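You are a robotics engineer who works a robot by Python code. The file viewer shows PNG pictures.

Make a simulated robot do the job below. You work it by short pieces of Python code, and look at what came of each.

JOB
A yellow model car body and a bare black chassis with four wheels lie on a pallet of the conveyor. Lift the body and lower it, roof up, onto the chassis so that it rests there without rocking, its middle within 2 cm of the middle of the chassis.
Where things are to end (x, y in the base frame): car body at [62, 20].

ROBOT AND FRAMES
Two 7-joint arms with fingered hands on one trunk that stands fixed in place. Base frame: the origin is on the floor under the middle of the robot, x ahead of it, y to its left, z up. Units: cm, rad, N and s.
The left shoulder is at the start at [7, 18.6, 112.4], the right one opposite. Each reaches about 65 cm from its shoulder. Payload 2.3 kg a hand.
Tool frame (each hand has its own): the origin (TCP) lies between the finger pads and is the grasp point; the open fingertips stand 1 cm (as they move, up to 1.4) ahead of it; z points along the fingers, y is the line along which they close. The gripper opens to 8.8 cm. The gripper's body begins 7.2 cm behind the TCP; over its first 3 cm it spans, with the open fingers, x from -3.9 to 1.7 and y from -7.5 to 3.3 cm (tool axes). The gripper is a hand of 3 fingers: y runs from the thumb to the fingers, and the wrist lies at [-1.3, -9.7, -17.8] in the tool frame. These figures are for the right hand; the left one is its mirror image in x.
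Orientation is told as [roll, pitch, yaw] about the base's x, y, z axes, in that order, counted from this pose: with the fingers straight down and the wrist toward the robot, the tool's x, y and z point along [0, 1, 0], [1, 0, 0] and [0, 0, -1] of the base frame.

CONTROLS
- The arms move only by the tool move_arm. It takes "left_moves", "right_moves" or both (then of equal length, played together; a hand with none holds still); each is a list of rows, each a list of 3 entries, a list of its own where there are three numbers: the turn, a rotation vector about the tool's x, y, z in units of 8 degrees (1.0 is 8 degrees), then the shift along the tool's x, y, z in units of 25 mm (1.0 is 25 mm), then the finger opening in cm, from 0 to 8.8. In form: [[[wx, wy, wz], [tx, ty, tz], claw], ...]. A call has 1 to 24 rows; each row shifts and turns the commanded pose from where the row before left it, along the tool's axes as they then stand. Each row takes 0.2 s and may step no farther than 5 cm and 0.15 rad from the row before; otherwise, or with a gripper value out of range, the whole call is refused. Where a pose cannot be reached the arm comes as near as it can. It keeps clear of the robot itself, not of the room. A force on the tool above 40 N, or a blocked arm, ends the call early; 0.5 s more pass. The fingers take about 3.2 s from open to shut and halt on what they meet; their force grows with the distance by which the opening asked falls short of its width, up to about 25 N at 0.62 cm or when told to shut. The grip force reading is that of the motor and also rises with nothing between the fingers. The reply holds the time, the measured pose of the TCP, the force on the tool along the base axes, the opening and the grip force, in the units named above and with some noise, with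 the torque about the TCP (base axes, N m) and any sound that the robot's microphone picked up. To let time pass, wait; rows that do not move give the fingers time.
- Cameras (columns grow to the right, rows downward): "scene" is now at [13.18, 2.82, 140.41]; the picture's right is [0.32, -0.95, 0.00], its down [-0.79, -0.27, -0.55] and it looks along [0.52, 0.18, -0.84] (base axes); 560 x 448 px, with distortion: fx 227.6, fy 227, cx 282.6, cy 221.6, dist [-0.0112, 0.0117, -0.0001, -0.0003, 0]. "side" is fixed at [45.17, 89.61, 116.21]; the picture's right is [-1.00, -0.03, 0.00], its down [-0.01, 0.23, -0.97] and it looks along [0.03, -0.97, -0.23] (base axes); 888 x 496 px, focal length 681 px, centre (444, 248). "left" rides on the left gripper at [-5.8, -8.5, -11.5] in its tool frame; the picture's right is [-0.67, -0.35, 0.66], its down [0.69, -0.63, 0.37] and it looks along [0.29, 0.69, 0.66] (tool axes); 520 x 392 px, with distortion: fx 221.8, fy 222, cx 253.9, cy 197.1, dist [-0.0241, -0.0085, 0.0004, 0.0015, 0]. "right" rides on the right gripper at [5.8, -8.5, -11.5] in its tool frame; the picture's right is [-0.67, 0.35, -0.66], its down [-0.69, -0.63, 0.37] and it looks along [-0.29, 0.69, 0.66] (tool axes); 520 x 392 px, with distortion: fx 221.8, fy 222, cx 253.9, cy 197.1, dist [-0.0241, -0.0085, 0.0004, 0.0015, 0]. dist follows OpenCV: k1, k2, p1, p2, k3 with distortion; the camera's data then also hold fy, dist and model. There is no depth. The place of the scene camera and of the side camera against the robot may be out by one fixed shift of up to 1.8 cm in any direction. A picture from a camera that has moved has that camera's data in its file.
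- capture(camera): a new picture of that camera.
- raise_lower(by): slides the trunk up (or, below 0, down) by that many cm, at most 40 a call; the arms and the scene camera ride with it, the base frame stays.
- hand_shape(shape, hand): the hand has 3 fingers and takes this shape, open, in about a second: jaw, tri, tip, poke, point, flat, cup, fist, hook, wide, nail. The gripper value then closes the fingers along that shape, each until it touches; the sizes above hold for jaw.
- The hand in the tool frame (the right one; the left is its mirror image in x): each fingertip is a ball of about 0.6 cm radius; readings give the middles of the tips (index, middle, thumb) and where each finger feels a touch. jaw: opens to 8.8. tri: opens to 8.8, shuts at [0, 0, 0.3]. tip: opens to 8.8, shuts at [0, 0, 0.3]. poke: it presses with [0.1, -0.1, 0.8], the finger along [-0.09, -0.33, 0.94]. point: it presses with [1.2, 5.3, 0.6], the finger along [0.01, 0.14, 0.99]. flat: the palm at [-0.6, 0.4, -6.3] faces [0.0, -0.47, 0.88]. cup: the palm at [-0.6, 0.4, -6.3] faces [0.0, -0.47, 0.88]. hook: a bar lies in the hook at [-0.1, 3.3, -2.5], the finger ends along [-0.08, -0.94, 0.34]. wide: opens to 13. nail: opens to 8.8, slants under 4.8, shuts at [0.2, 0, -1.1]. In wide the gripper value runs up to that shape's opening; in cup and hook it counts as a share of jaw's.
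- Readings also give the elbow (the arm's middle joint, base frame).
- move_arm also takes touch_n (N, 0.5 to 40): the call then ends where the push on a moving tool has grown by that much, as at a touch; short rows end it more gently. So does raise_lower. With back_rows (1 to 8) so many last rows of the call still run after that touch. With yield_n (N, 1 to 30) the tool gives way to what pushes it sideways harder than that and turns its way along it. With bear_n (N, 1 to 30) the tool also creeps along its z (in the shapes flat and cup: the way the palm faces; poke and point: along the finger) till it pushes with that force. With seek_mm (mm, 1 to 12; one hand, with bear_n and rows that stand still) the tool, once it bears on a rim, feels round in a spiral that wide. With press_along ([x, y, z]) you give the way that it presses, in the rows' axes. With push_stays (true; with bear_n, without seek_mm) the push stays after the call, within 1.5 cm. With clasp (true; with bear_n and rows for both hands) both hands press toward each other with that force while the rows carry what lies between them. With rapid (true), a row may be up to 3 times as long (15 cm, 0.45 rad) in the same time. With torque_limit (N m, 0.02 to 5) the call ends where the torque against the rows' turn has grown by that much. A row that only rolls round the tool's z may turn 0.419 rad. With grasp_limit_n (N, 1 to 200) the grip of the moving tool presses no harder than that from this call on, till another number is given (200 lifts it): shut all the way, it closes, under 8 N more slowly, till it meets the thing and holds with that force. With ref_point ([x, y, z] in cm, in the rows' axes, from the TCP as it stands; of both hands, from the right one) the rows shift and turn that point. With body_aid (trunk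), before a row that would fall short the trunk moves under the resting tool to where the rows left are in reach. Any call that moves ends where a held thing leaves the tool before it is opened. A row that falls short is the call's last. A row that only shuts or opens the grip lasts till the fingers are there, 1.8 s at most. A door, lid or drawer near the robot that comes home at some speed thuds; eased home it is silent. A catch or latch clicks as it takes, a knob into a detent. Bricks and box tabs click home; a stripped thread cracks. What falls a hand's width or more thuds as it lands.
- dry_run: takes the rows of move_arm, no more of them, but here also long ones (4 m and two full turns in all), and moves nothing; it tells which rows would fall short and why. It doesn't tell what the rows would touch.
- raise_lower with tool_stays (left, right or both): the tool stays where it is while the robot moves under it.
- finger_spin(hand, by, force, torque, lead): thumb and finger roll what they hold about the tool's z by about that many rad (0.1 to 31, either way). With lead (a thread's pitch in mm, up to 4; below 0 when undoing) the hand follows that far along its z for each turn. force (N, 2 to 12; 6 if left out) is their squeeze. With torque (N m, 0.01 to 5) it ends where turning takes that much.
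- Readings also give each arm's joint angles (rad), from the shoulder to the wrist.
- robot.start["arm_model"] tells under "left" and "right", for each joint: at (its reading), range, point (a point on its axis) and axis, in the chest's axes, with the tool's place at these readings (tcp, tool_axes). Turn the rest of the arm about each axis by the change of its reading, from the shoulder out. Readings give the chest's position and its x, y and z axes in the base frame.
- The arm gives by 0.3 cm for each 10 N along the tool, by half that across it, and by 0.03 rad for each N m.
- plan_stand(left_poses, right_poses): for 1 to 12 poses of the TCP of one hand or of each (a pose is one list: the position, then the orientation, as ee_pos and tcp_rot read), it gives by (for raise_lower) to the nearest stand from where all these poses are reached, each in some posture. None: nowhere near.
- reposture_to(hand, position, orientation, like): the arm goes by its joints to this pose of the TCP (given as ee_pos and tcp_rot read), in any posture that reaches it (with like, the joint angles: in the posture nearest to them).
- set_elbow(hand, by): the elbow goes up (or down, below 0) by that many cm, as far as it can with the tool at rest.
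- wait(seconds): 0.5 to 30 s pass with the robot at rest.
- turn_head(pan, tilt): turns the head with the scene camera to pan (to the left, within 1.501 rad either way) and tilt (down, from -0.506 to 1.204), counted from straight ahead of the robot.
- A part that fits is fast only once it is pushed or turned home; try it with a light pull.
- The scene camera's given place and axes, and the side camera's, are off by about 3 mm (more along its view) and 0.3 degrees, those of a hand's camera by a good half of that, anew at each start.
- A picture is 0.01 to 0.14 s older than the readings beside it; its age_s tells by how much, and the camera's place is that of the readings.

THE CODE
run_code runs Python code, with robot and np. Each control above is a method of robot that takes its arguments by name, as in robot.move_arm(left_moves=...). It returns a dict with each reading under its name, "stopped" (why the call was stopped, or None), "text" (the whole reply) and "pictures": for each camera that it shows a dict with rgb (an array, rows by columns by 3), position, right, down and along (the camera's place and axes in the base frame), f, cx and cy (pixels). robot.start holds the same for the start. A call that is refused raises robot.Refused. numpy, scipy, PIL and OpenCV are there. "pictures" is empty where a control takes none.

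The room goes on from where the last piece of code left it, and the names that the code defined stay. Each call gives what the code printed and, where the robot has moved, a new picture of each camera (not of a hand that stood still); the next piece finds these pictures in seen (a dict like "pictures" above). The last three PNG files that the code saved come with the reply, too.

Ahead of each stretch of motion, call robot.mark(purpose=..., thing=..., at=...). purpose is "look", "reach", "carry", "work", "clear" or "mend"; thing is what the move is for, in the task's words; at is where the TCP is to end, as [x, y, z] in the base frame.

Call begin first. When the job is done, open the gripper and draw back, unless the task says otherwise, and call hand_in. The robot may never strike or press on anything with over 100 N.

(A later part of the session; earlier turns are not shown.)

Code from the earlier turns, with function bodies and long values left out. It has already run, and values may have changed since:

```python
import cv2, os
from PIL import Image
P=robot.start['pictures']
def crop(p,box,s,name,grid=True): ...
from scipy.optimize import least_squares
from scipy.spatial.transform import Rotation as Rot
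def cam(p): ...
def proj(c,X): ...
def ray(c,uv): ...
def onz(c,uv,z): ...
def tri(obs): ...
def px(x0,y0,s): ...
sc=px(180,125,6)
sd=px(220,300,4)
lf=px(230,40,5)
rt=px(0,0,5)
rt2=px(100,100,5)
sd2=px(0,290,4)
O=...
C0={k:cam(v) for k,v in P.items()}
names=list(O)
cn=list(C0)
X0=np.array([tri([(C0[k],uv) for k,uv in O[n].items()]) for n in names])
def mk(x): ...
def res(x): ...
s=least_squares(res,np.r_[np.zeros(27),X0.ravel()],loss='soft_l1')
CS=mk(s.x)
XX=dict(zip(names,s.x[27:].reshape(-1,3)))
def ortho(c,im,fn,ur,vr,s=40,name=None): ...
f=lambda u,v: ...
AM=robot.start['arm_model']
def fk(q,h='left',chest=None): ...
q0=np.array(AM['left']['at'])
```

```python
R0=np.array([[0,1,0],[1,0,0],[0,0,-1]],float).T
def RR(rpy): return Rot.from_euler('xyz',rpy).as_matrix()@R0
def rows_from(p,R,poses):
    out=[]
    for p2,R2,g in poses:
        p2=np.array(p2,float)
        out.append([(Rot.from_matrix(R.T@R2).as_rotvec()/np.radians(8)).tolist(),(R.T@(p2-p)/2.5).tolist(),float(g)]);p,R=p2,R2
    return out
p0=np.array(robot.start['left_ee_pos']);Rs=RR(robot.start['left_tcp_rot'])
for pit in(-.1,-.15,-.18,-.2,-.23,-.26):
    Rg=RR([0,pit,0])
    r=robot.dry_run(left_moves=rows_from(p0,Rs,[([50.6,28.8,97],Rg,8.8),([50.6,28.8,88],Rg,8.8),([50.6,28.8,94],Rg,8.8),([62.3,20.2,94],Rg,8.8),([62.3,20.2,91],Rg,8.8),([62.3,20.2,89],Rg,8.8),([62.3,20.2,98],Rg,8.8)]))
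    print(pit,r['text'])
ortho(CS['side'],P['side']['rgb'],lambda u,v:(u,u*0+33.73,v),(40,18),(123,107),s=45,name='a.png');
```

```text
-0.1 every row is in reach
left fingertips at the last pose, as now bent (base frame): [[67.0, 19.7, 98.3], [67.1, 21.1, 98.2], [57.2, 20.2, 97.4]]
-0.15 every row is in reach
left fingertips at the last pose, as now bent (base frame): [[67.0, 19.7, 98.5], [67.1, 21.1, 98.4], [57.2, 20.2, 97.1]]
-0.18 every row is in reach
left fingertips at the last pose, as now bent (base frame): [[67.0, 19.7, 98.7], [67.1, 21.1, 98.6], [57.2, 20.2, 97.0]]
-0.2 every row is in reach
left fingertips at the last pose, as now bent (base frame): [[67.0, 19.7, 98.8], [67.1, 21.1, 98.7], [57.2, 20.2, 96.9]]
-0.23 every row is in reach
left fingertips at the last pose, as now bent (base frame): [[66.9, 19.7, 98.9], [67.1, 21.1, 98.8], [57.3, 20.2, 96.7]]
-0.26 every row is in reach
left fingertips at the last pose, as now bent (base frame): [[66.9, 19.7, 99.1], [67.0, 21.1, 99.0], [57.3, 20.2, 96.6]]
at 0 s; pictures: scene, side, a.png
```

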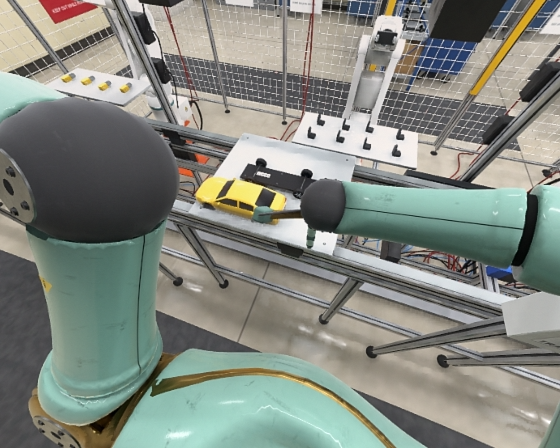

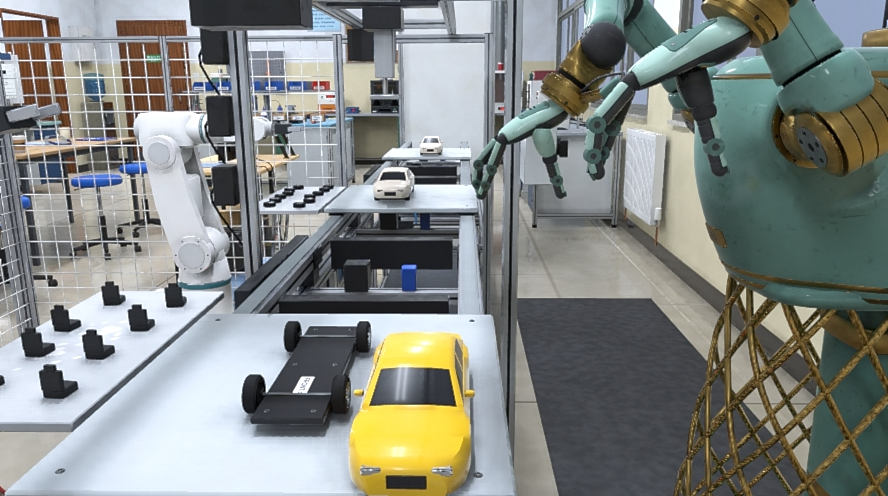

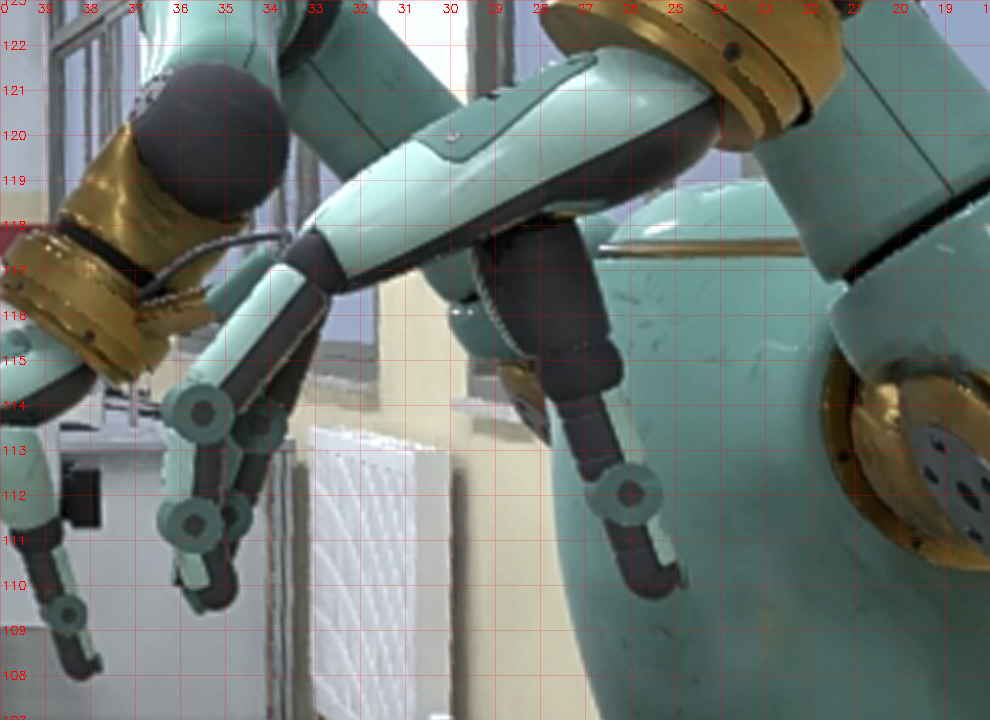

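```python
def show(r):
    for k in('stopped','time','left_ee_pos','left_tcp_rot','left_ft_force','left_ft_torque','left_finger_gap','left_grip_force','left_fingertips','left_joint angles','left_elbow','chest position'): print(k,r.get(k))
    print([ (k,v) for k,v in r.items() if k not in robot.start])
def ease(n): 
    t=np.arange(1,n+1)/n; return t*t*(3-2*t)
def bez(pts,t):
    pts=[np.array(p,float) for p in pts]
    while len(pts)>1: pts=[a*(1-t)+b*t for a,b in zip(pts,pts[1:])]
    return pts[0]
def slerp(Ra,Rb,t): return Ra@Rot.from_rotvec(Rot.from_matrix(Ra.T@Rb).as_rotvec()*t).as_matrix()
Rg=RR([0,-.18,0]);pre=[50.5,28.7,95.5]
robot.mark(purpose='reach',thing='yellow car body',at=[50.5,28.7,88])
r=robot.hand_shape(shape='wide',hand='left');show(r);rw=r
p=np.array(r['left_ee_pos']);R=RR(r['left_tcp_rot'])
poses=[(bez([p,[48,29.3,106],pre],t),slerp(R,Rg,t),13-1.8*min(1,(i+1)/6)) for i,t in enumerate(ease(13))]
r=robot.move_arm(left_moves=rows_from(p,R,poses));show(r);r1=r
```

```text
stopped None
time 0.9
left_ee_pos [30.61, 33.68, 110.44]
left_tcp_rot [0.0, 0.002, -0.002]
left_ft_force [-0.1, -0.2, 0.2]
left_ft_torque [-0.01, 0.03, 0.02]
left_finger_gap 12.82
left_grip_force 0.0
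left_fingertips [[-0.5, 7.02, -1.1], [0.92, 6.92, -0.98], [0.1, -7.04, -1.19]]
left_joint angles [2.608, -0.305, -1.405, 2.091, -1.876, 1.353, 1.421]
left_elbow [18.53, 13.87, 131.47]
chest position [0.45, 0.29, 112.79]
[]
stopped None
time 4.6
left_ee_pos [50.32, 28.76, 95.58]
left_tcp_rot [0.001, -0.181, 0.0]
left_ft_force [0.4, 0.6, 0.4]
left_ft_torque [0.03, 0.0, 0.01]
left_finger_gap 11.28
left_grip_force 0.0
left_fingertips [[-0.51, 6.13, -0.44], [0.9, 6.19, -0.37], [0.03, -6.22, -0.67]]
left_joint angles [2.171, -0.171, -0.698, 1.728, -1.047, 0.757, 1.246]
left_elbow [26.86, 16.34, 124.01]
chest position [0.59, 0.14, 112.8]
[("left joints allow a turn about the tool's z of", [1.222, -2.094])]
at 5 s; pictures: scene, left, side
```

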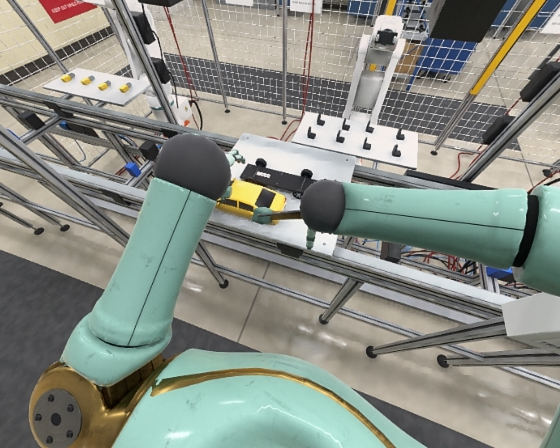

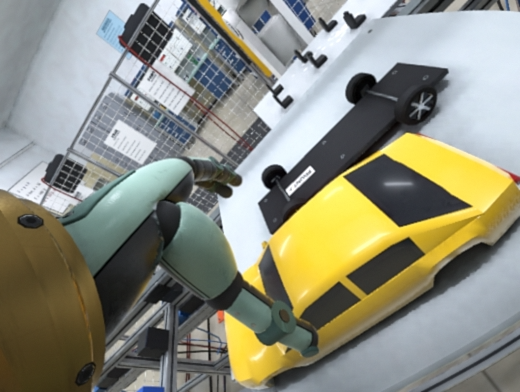

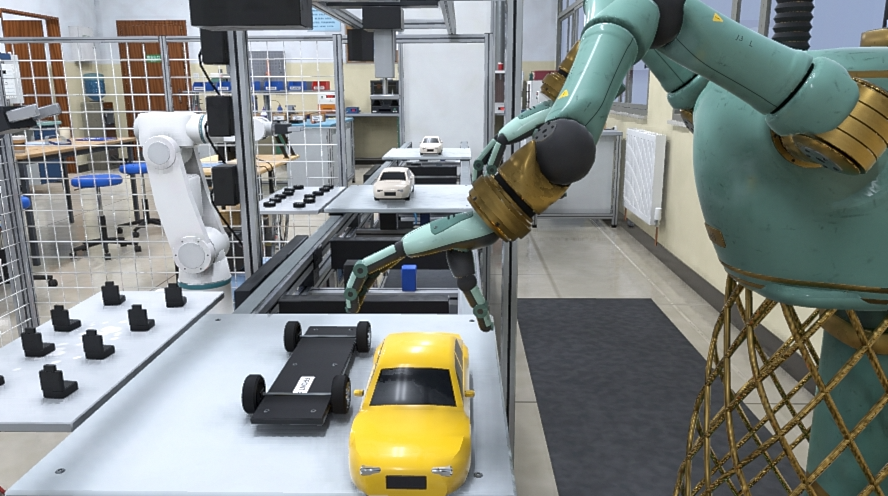

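```python
S1=dict(seen)
def corr(p,k):
    i=cn.index(k);x=s.x;c=cam(p)
    if k in('left','right'):
        Rr=c['R'].T@C0[k]['R']
        c['C']=c['C']+Rr@x[6*i:6*i+3];c['R']=c['R']@Rot.from_rotvec(Rr@x[6*i+3:6*i+6]).as_matrix().T
    else:
        c['C']=c['C']+x[6*i:6*i+3]+x[24:27];c['R']=c['R']@Rot.from_rotvec(x[6*i+3:6*i+6]).as_matrix().T
    return c
def tips(r): return np.array(r['left_ee_pos'])+np.array(r['left_fingertips'])@RR(r['left_tcp_rot']).T
print(tips(r1))
c=corr(S1['left'],'left');im=cv2.resize(S1['left']['rgb'],None,fx=3,fy=3,interpolation=cv2.INTER_CUBIC)
for X in list(XX.values())+list(tips(r1)):
    u=(proj(c,X)[0]+.5)*3
    if abs(u).max()<3000: cv2.circle(im,tuple(int(a) for a in u),3,(255,0,0),-1)
Image.fromarray(im[100:,550:]).save('a.png')
o=ortho(CS['side'],S1['side']['rgb'],lambda u,v:(u,u*0+28.8,v),(61,41),(104,84),s=50)
for X in tips(r1): cv2.circle(o,(int((61-X[0])*50),int((104-X[2])*50)),30,(255,0,255),1)
prof=np.array([(4.7,85.9),(4.85,86.8),(4.85,88),(4.4,89.7),(3.7,91.6),(3.2,92),(0,92.2)])
for dz in(0,7.7):
  for sg in(1,-1):
    cv2.polylines(o,[np.int32(np.c_[(61-(50.6+sg*prof[:,0]))*50,(104-prof[:,1]-dz)*50])],False,(0,0,255),1)
Image.fromarray(o).save('b.png')
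ortho(c,S1['left']['rgb'],lambda u,v:(u*0+45.75,u,v),(44,13),(92,84),name='c.png');
```

```text
[[56.271 28.25  97.116]
 [56.342 29.66  97.059]
 [44.081 28.789 95.119]]
at 5 s; pictures: a.png, b.png, c.png
```

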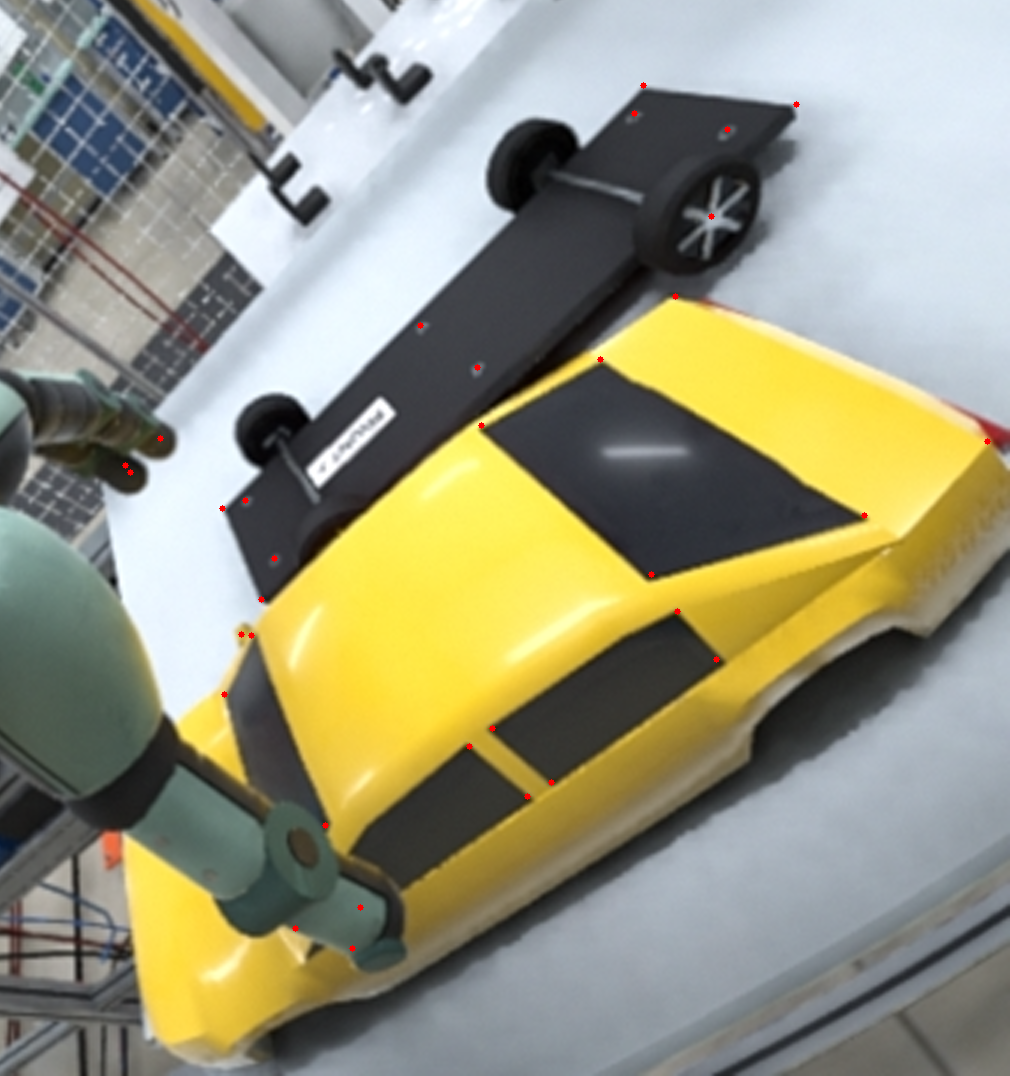

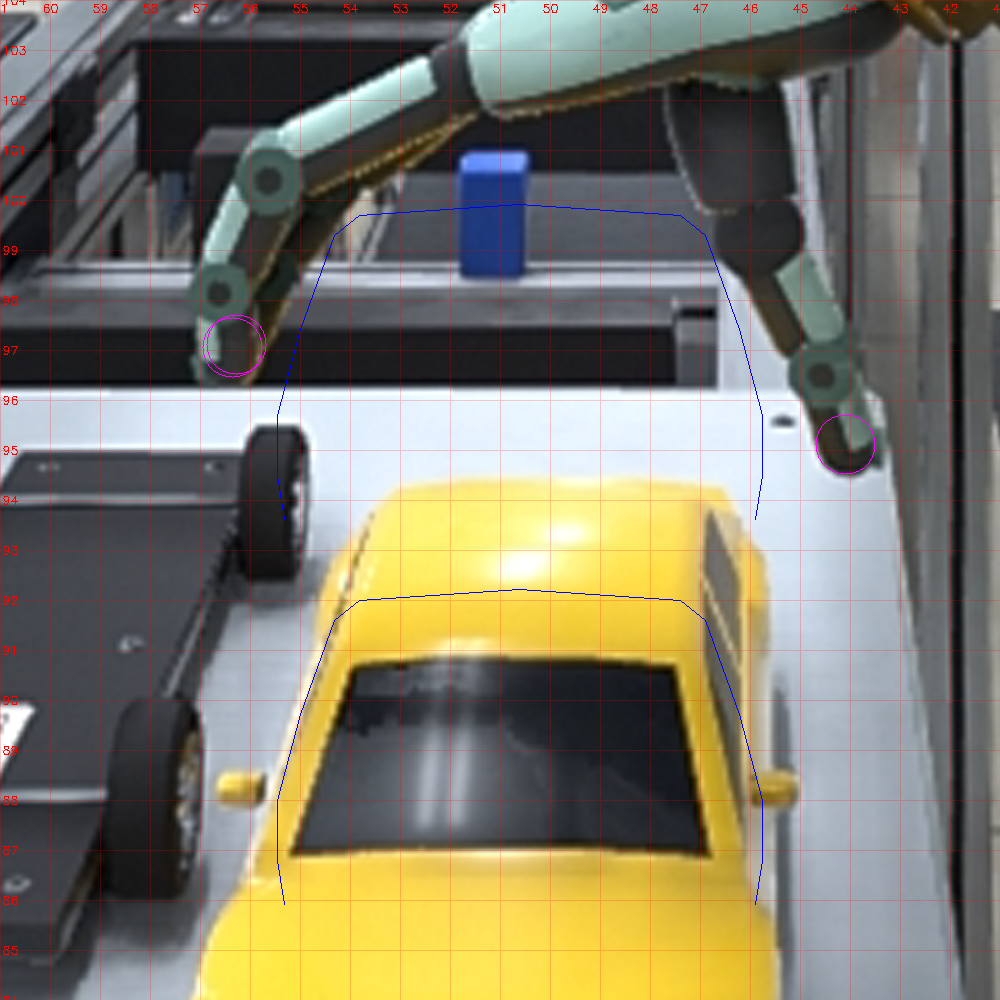

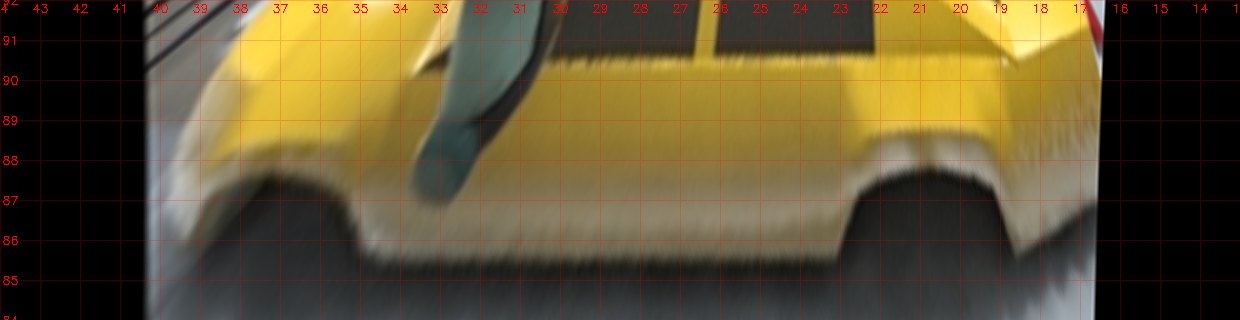

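```python
Rg=RR([0,-.24,0]);G=np.array([50.47,28.4,88.35])
p=np.array(r1['left_ee_pos']);R=RR(r1['left_tcp_rot'])
robot.mark(purpose='reach',thing='yellow car body',at=G.tolist())
poses=[(bez([p,[G[0],G[1],92.5],G],t),slerp(R,Rg,min(1,t*1.6)),11.2) for t in ease(8)]
r=robot.move_arm(left_moves=rows_from(p,R,poses),touch_n=5);show(r);r2=r;print(tips(r))
if not r['stopped']:
    z=[0,0,0]
    r=robot.move_arm(left_moves=[[z,z,g] for g in(10.5,9.8,9.1,8.4,8.0,8.0)],grasp_limit_n=14);print(r['text']);r3=r;print(tips(r))
```

```text
stopped None
time 8.1
left_ee_pos [50.49, 28.3, 88.27]
left_tcp_rot [-0.002, -0.239, 0.001]
left_ft_force [-0.2, 0.0, 0.1]
left_ft_torque [-0.01, -0.03, -0.01]
left_finger_gap 11.28
left_grip_force 0.0
left_fingertips [[-0.51, 6.13, -0.44], [0.9, 6.19, -0.37], [0.03, -6.22, -0.67]]
left_joint angles [1.916, -0.147, -0.653, 1.693, -0.656, 0.853, 0.955]
left_elbow [29.41, 16.6, 118.48]
chest position [0.61, 0.14, 112.8]
[("left joints allow a turn about the tool's z of", [1.396, -0.175])]
[[56.342 27.797 90.15 ]
 [56.416 29.207 90.093]
 [44.288 28.325 87.448]]
time: 10.4
left_ee_pos: [50.58, 28.22, 88.64]
left_tcp_rot: [-0.002, -0.241, 0.002]
left_ft_force: [0.8, -0.2, 5.1]
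left_mean force: [0.58, 0.15, 1.78]
left_ft_torque: [0.01, -0.04, -0.02]
left_finger_gap: 9.72
left_grip_force: 14.2
left_shape: wide
left_fingertips: [[-0.47, 5.41, 0.0], [0.91, 5.49, 0.07], [-0.02, -5.4, -0.07]]
left_touch: [[-0.49, 5.09, 0.15], [0.96, 5.07, 0.24], [-0.02, -4.98, -0.04]]
left_joint angles: [1.918, -0.145, -0.654, 1.691, -0.656, 0.853, 0.956]
left_elbow: [28.83, 16.58, 118.08]
right_ee_pos: [39.03, 3.92, 103.86]
right_tcp_rot: [-0.003, 0.006, 0.002]
right_ft_force: [0.1, -0.1, 0.2]
right_mean force: [-0.1, -0.08, 0.01]
right_ft_torque: [0.02, 0.01, 0.02]
right_finger_gap: 8.77
right_grip_force: 0.1
right_shape: jaw
right_fingertips: [[0.51, 4.89, 0.25], [-0.86, 4.96, 0.32], [-0.02, -4.97, 0.08]]
right_joint angles: [2.403, 0.003, 1.126, 1.761, 1.684, 1.103, -1.454]
right_elbow: [23.31, -16.55, 128.55]
left joints allow a turn about the tool's z of: [1.396, -0.175]
trunk travel left (down, up): [-68.2, 15.8]
chest position: [0.46, 0.07, 112.8]
chest axes: [[1.0, 0.0, -0.0045], [0.0, 1.0, -0.001], [0.0045, 0.001, 1.0]]
head pan, tilt: [0.328, 0.984]
[[55.834 27.761 89.932]
 [55.927 29.141 89.881]
 [45.319 28.19  87.419]]
at 10 s; pictures: scene, left, side
```

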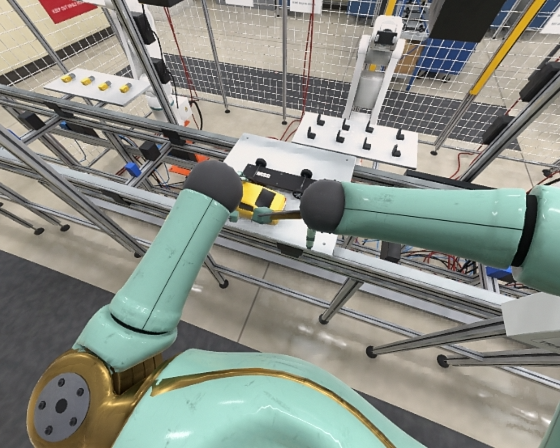

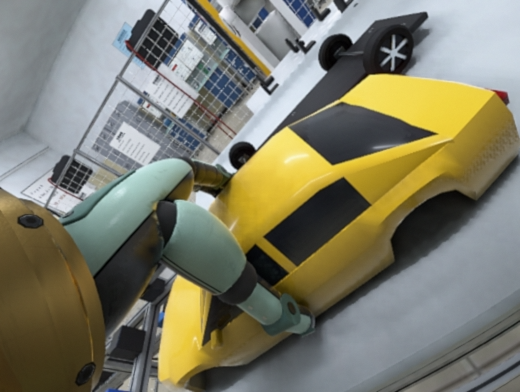

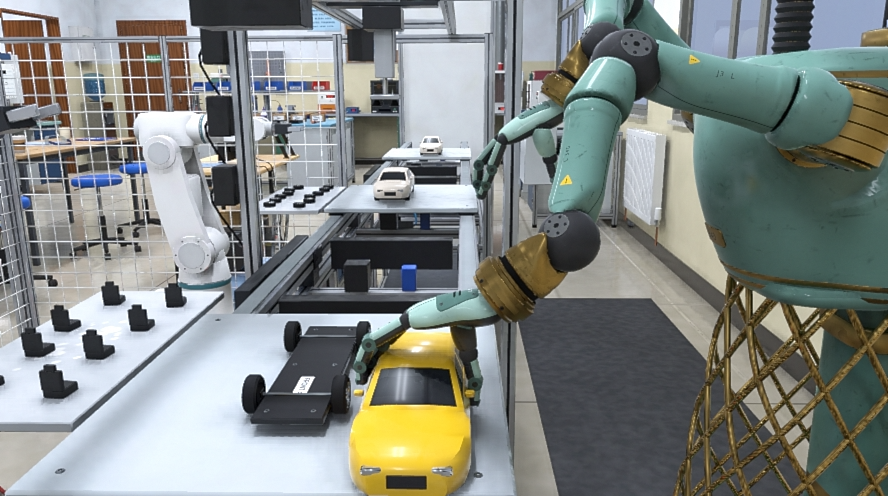

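```python
S2=dict(seen)
for i in range(4):
    r=robot.capture(camera='left')
    R=RR(r['left_tcp_rot'])
    print(r['time'],r['left_ee_pos'],r['left_ft_force'],r['left_finger_gap'],r['left_grip_force'],r['left_fingertips'],r.get('left_touch'))
    d=(np.array(r['left_touch'])-np.array(r['left_fingertips']))@R.T;print(np.degrees(np.arctan2(d[:,2],abs(d[:,0]))))
r4=r
ortho(CS['side'],S2['side']['rgb'],lambda u,v:(u,u*0+28.8,v),(61,41),(98,84),s=50,name='a.png');
```

```text
Traceback (most recent call last):
  File "code10", line 5, in <module>
    R=RR(r['left_tcp_rot'])
         ~^^^^^^^^^^^^^^^^
KeyError: 'left_tcp_rot'
at 10 s; pictures: none, as the robot has not moved
```

```python
def rep(r):
    R=RR(r['left_tcp_rot'])
    print(r['stopped'],r['time'],r['left_ee_pos'],r['left_tcp_rot'],r.get('left_mean force',r['left_ft_force']),r['left_ft_torque'],r['left_finger_gap'],r['left_grip_force'],r['left_fingertips'],r.get('left_touch'))
    try:
        d=(np.array(r['left_touch'])-np.array(r['left_fingertips']))@R.T;print(np.degrees(np.arctan2(d[:,2],abs(d[:,0]))))
    except Exception as e: pass
r=robot.wait(seconds=.5);rep(r);r4=r
ortho(CS['side'],S2['side']['rgb'],lambda u,v:(u,u*0+28.8,v),(61,41),(98,84),s=50,name='a.png');
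```

```text
None 10.9 [50.56, 28.21, 88.65] [-0.002, -0.241, 0.004] [0.74, 0.37, 4.98] [-0.05, -0.01, 0.02] 9.65 13.9 [[-0.47, 5.41, 0.0], [0.94, 5.5, -0.08], [-0.08, -5.34, -0.05]] [[-0.73, 4.27, -2.36], [0.89, 5.06, 0.16], [-0.04, -4.92, -0.01]]
[ 50.431 -42.424   8.36 ]
at 11 s; pictures: scene, side, a.png
```

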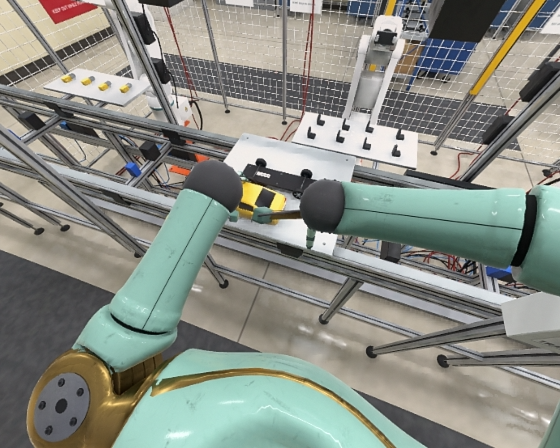

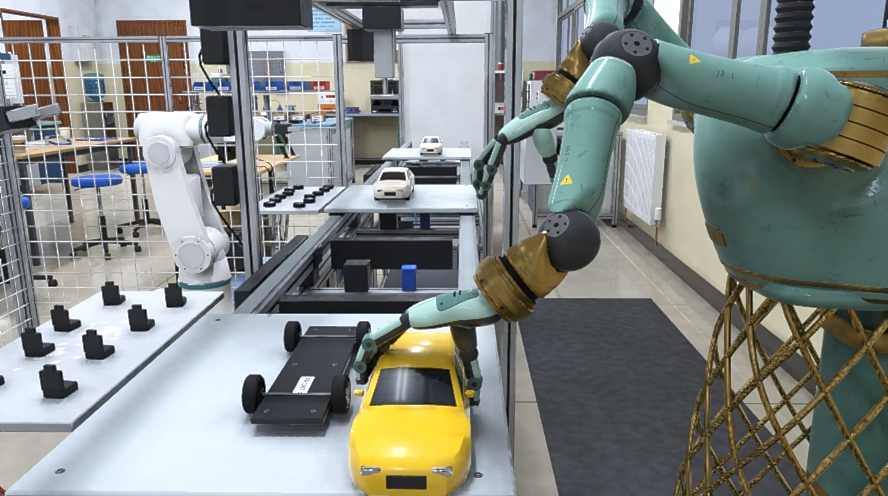

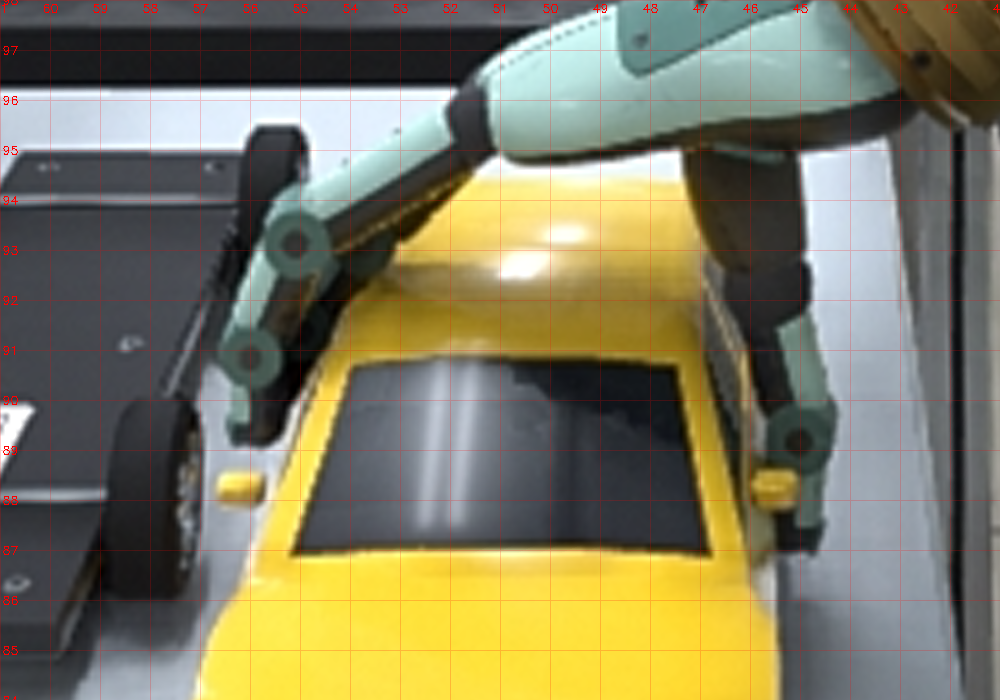

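```python
robot.mark(purpose='carry',thing='yellow car body',at=[62.2,19.7,89.6])
p=np.array(r4['left_ee_pos']);R=RR(r4['left_tcp_rot'])
poses=[(p+[0,0,dz],R,8.0) for dz in(.2,.5,.9,1.3)]
r=robot.move_arm(left_moves=rows_from(p,R,poses));rep(r);r5=r
```

```text
None 12.1 [50.52, 28.37, 89.54] [-0.001, -0.237, 0.002] [0.5, -0.4, -1.1] [0.01, 0.02, -0.02] 9.62 14.0 [[-0.46, 5.3, -0.02], [0.95, 5.29, 0.04], [-0.01, -5.25, -0.05]] [[-0.6, 4.32, -2.27], [0.84, 5.12, 0.47], [-0.06, -4.84, -0.04]]
[ 52.892 -82.03   12.186]
at 12 s; pictures: scene, left, side
```

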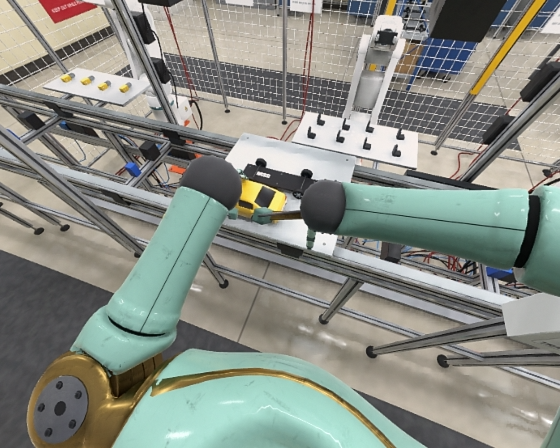

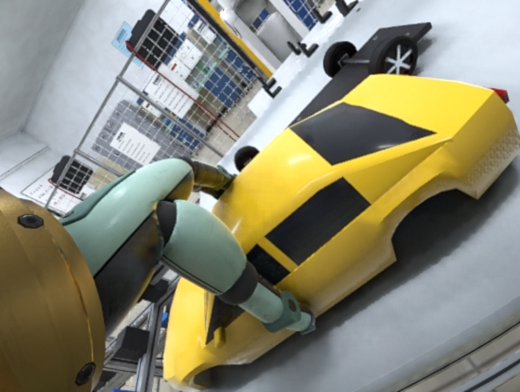

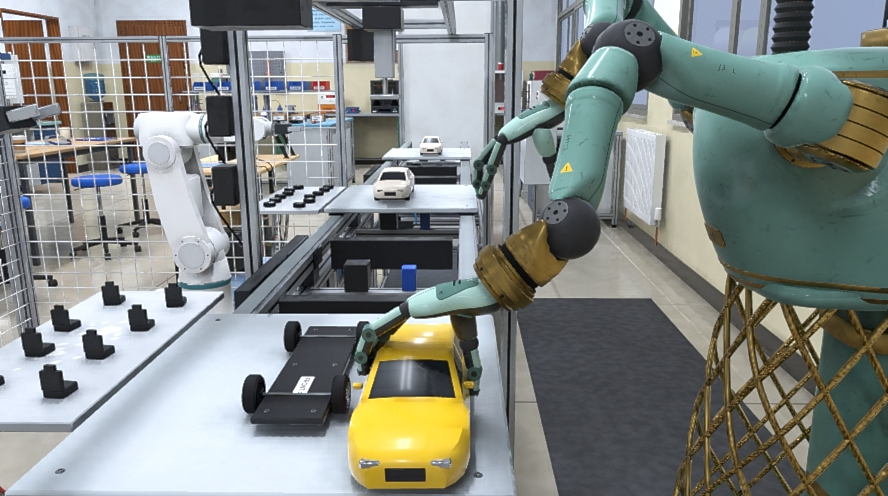

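```python
S3=dict(seen)
r=robot.wait(seconds=1);rep(r);r6=r
im2=robot.capture(camera='left')['pictures']['left']
def flow(a,b,pts):
    ga=cv2.cvtColor(a,cv2.COLOR_RGB2GRAY);gb=cv2.cvtColor(b,cv2.COLOR_RGB2GRAY)
    p=np.float32(pts).reshape(-1,1,2)
    q,st,e=cv2.calcOpticalFlowPyrLK(ga,gb,p,None,winSize=(15,15),maxLevel=1)
    return (q-p).reshape(-1,2)
fp=[(332,165),(434,134),(344,178),(364,201),(263,236),(298,264),(290,272)]
print(flow(S2['left']['rgb'],S3['left']['rgb'],fp).T);print(flow(S3['left']['rgb'],im2['rgb'],fp).T)
```

```text
None 13.1 [50.55, 28.38, 89.52] [-0.001, -0.239, 0.002] [-0.05, 0.06, -1.51] [0.01, -0.03, 0.0] 9.65 13.6 [[-0.5, 5.22, 0.03], [0.95, 5.29, 0.04], [-0.01, -5.21, 0.01]] [[-0.56, 4.25, -2.13], [0.86, 5.05, 0.48], [0.04, -4.94, 0.07]]
[ 52.126 -75.098   1.155]
[[-0.343 -1.623 -0.52  -0.623  1.599  1.164  1.288]
 [-0.066 -0.727  0.339 -0.443 -0.236 -0.958 -0.642]]
[[-2.174 -0.505 -2.26  -1.527 -2.026 -1.532 -1.122]
 [ 0.533 -0.58  -0.026  0.322  0.344  0.489  0.048]]
at 13 s; pictures: scene, side
```

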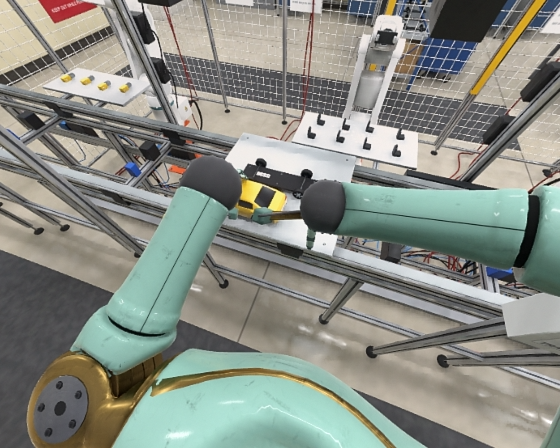

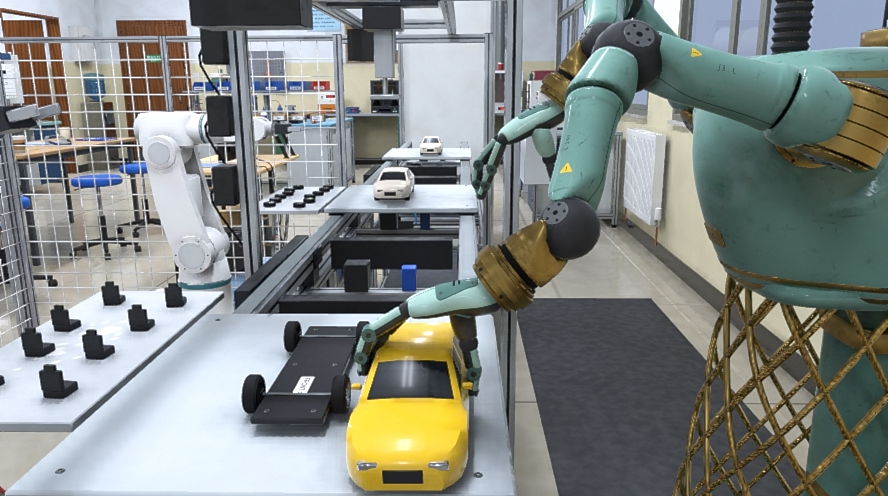

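```python
S4=dict(seen)
r=robot.wait(seconds=1);rep(r);r7=r
im3=robot.capture(camera='left')['pictures']['left']
print(flow(im2['rgb'],im3['rgb'],fp).T)
sd3=robot.capture(camera='side')['pictures']['side']
crop(sd3,(330,290,500,496),6,'a.png')
```

```text
None 14.1 [50.55, 28.38, 89.52] [-0.001, -0.239, 0.002] [0.02, 0.0, -1.44] [0.05, 0.0, 0.01] 9.63 13.7 [[-0.45, 5.3, -0.03], [0.95, 5.29, 0.04], [-0.01, -5.21, 0.01]] [[-0.54, 4.33, -2.06], [0.91, 5.08, 0.53], [-0.07, -4.9, 0.1]]
[ 50.771 -80.502  -2.484]
[[ 0.28   0.565  0.163  0.048  0.019 -0.045 -0.067]
 [ 0.217  0.378  0.312  0.331  0.043 -0.012  0.015]]
at 14 s; pictures: scene, side, a.png
```

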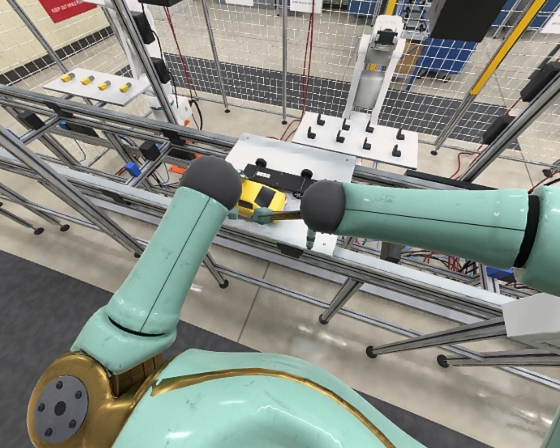

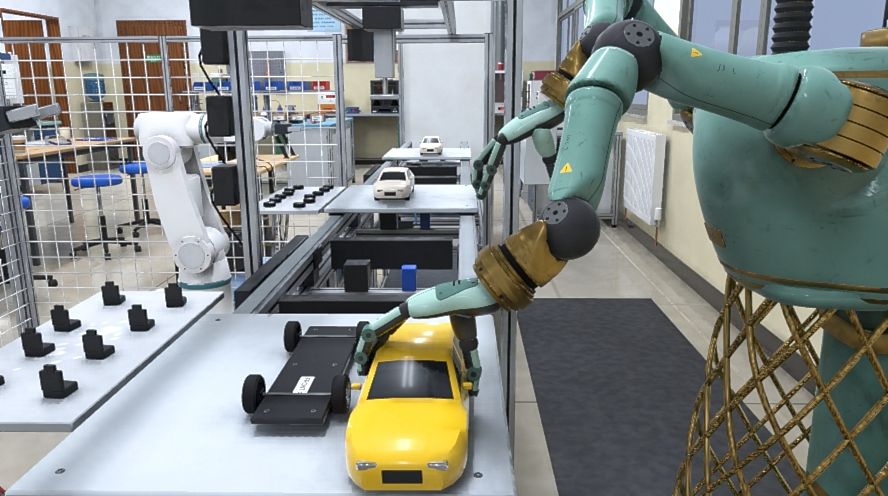

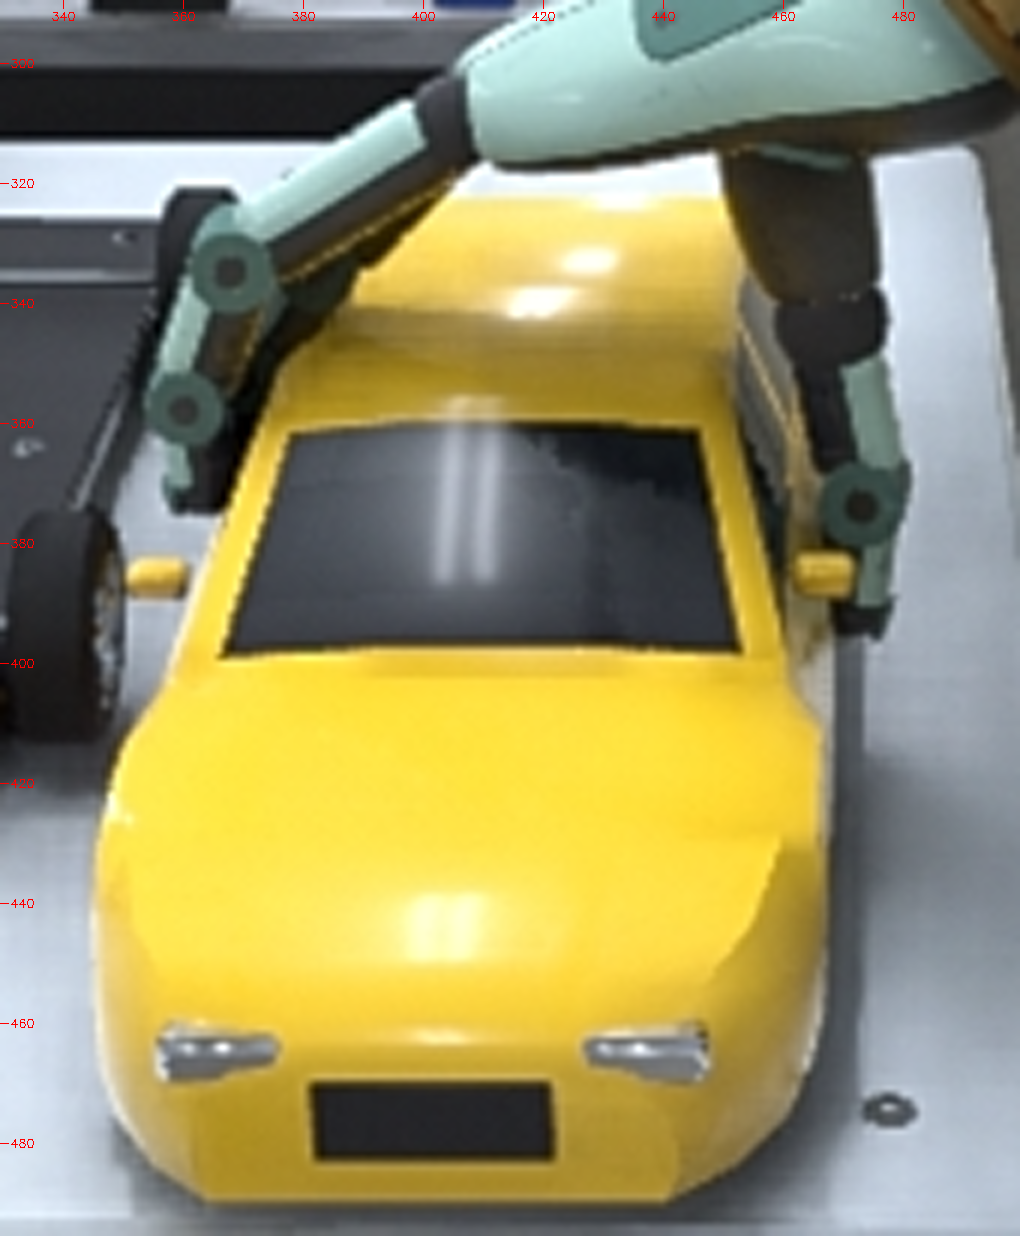

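```python
def ss(t): t=np.clip(t,0,1);return t*t*(3-2*t)
p=np.array(r7['left_ee_pos']);R=RR(r7['left_tcp_rot'])
T=np.array([62.15,19.75,93.3]);Rt=Rot.from_euler('z',.017).as_matrix()@R
robot.mark(purpose='carry',thing='yellow car body',at=[62.15,19.75,89.6])
poses=[]
N=18
for i in range(1,N+1):
    a=ss((i-4)/(N-4));zz=p[2]+(94.3-p[2])*ss(i/7)+(T[2]-94.3)*ss((i-13)/5)
    poses.append((np.r_[p[:2]+(T[:2]-p[:2])*a,zz],slerp(R,Rt,a),8.0))
r=robot.move_arm(left_moves=rows_from(p,R,poses));rep(r);r8=r;print(r['left_joint angles'])
L=robot.capture(camera='left')['pictures']['left'];D=robot.capture(camera='side')['pictures']['side'];Q=robot.capture(camera='right')['pictures']['right']
crop(D,(225,255,395,435),6,'a.png');crop(L,(240,60,520,310),4,'b.png');crop(Q,(80,0,300,180),5,'c.png')
```

```text
None 18.2 [62.41, 19.71, 93.4] [-0.001, -0.238, 0.02] [0.3, 0.2, -1.7] [-0.01, 0.01, -0.01] 9.63 13.7 [[-0.45, 5.3, -0.03], [0.95, 5.29, 0.04], [-0.01, -5.21, 0.01]] [[-0.6, 4.39, -2.18], [0.85, 5.12, 0.43], [0.01, -4.74, 0.16]]
[ 53.488 -80.347  -4.07 ]
[1.861, -0.182, -0.511, 0.942, -1.613, 0.305, 2.068]
at 18 s; pictures: scene, left, side, a.png, b.png, c.png
```

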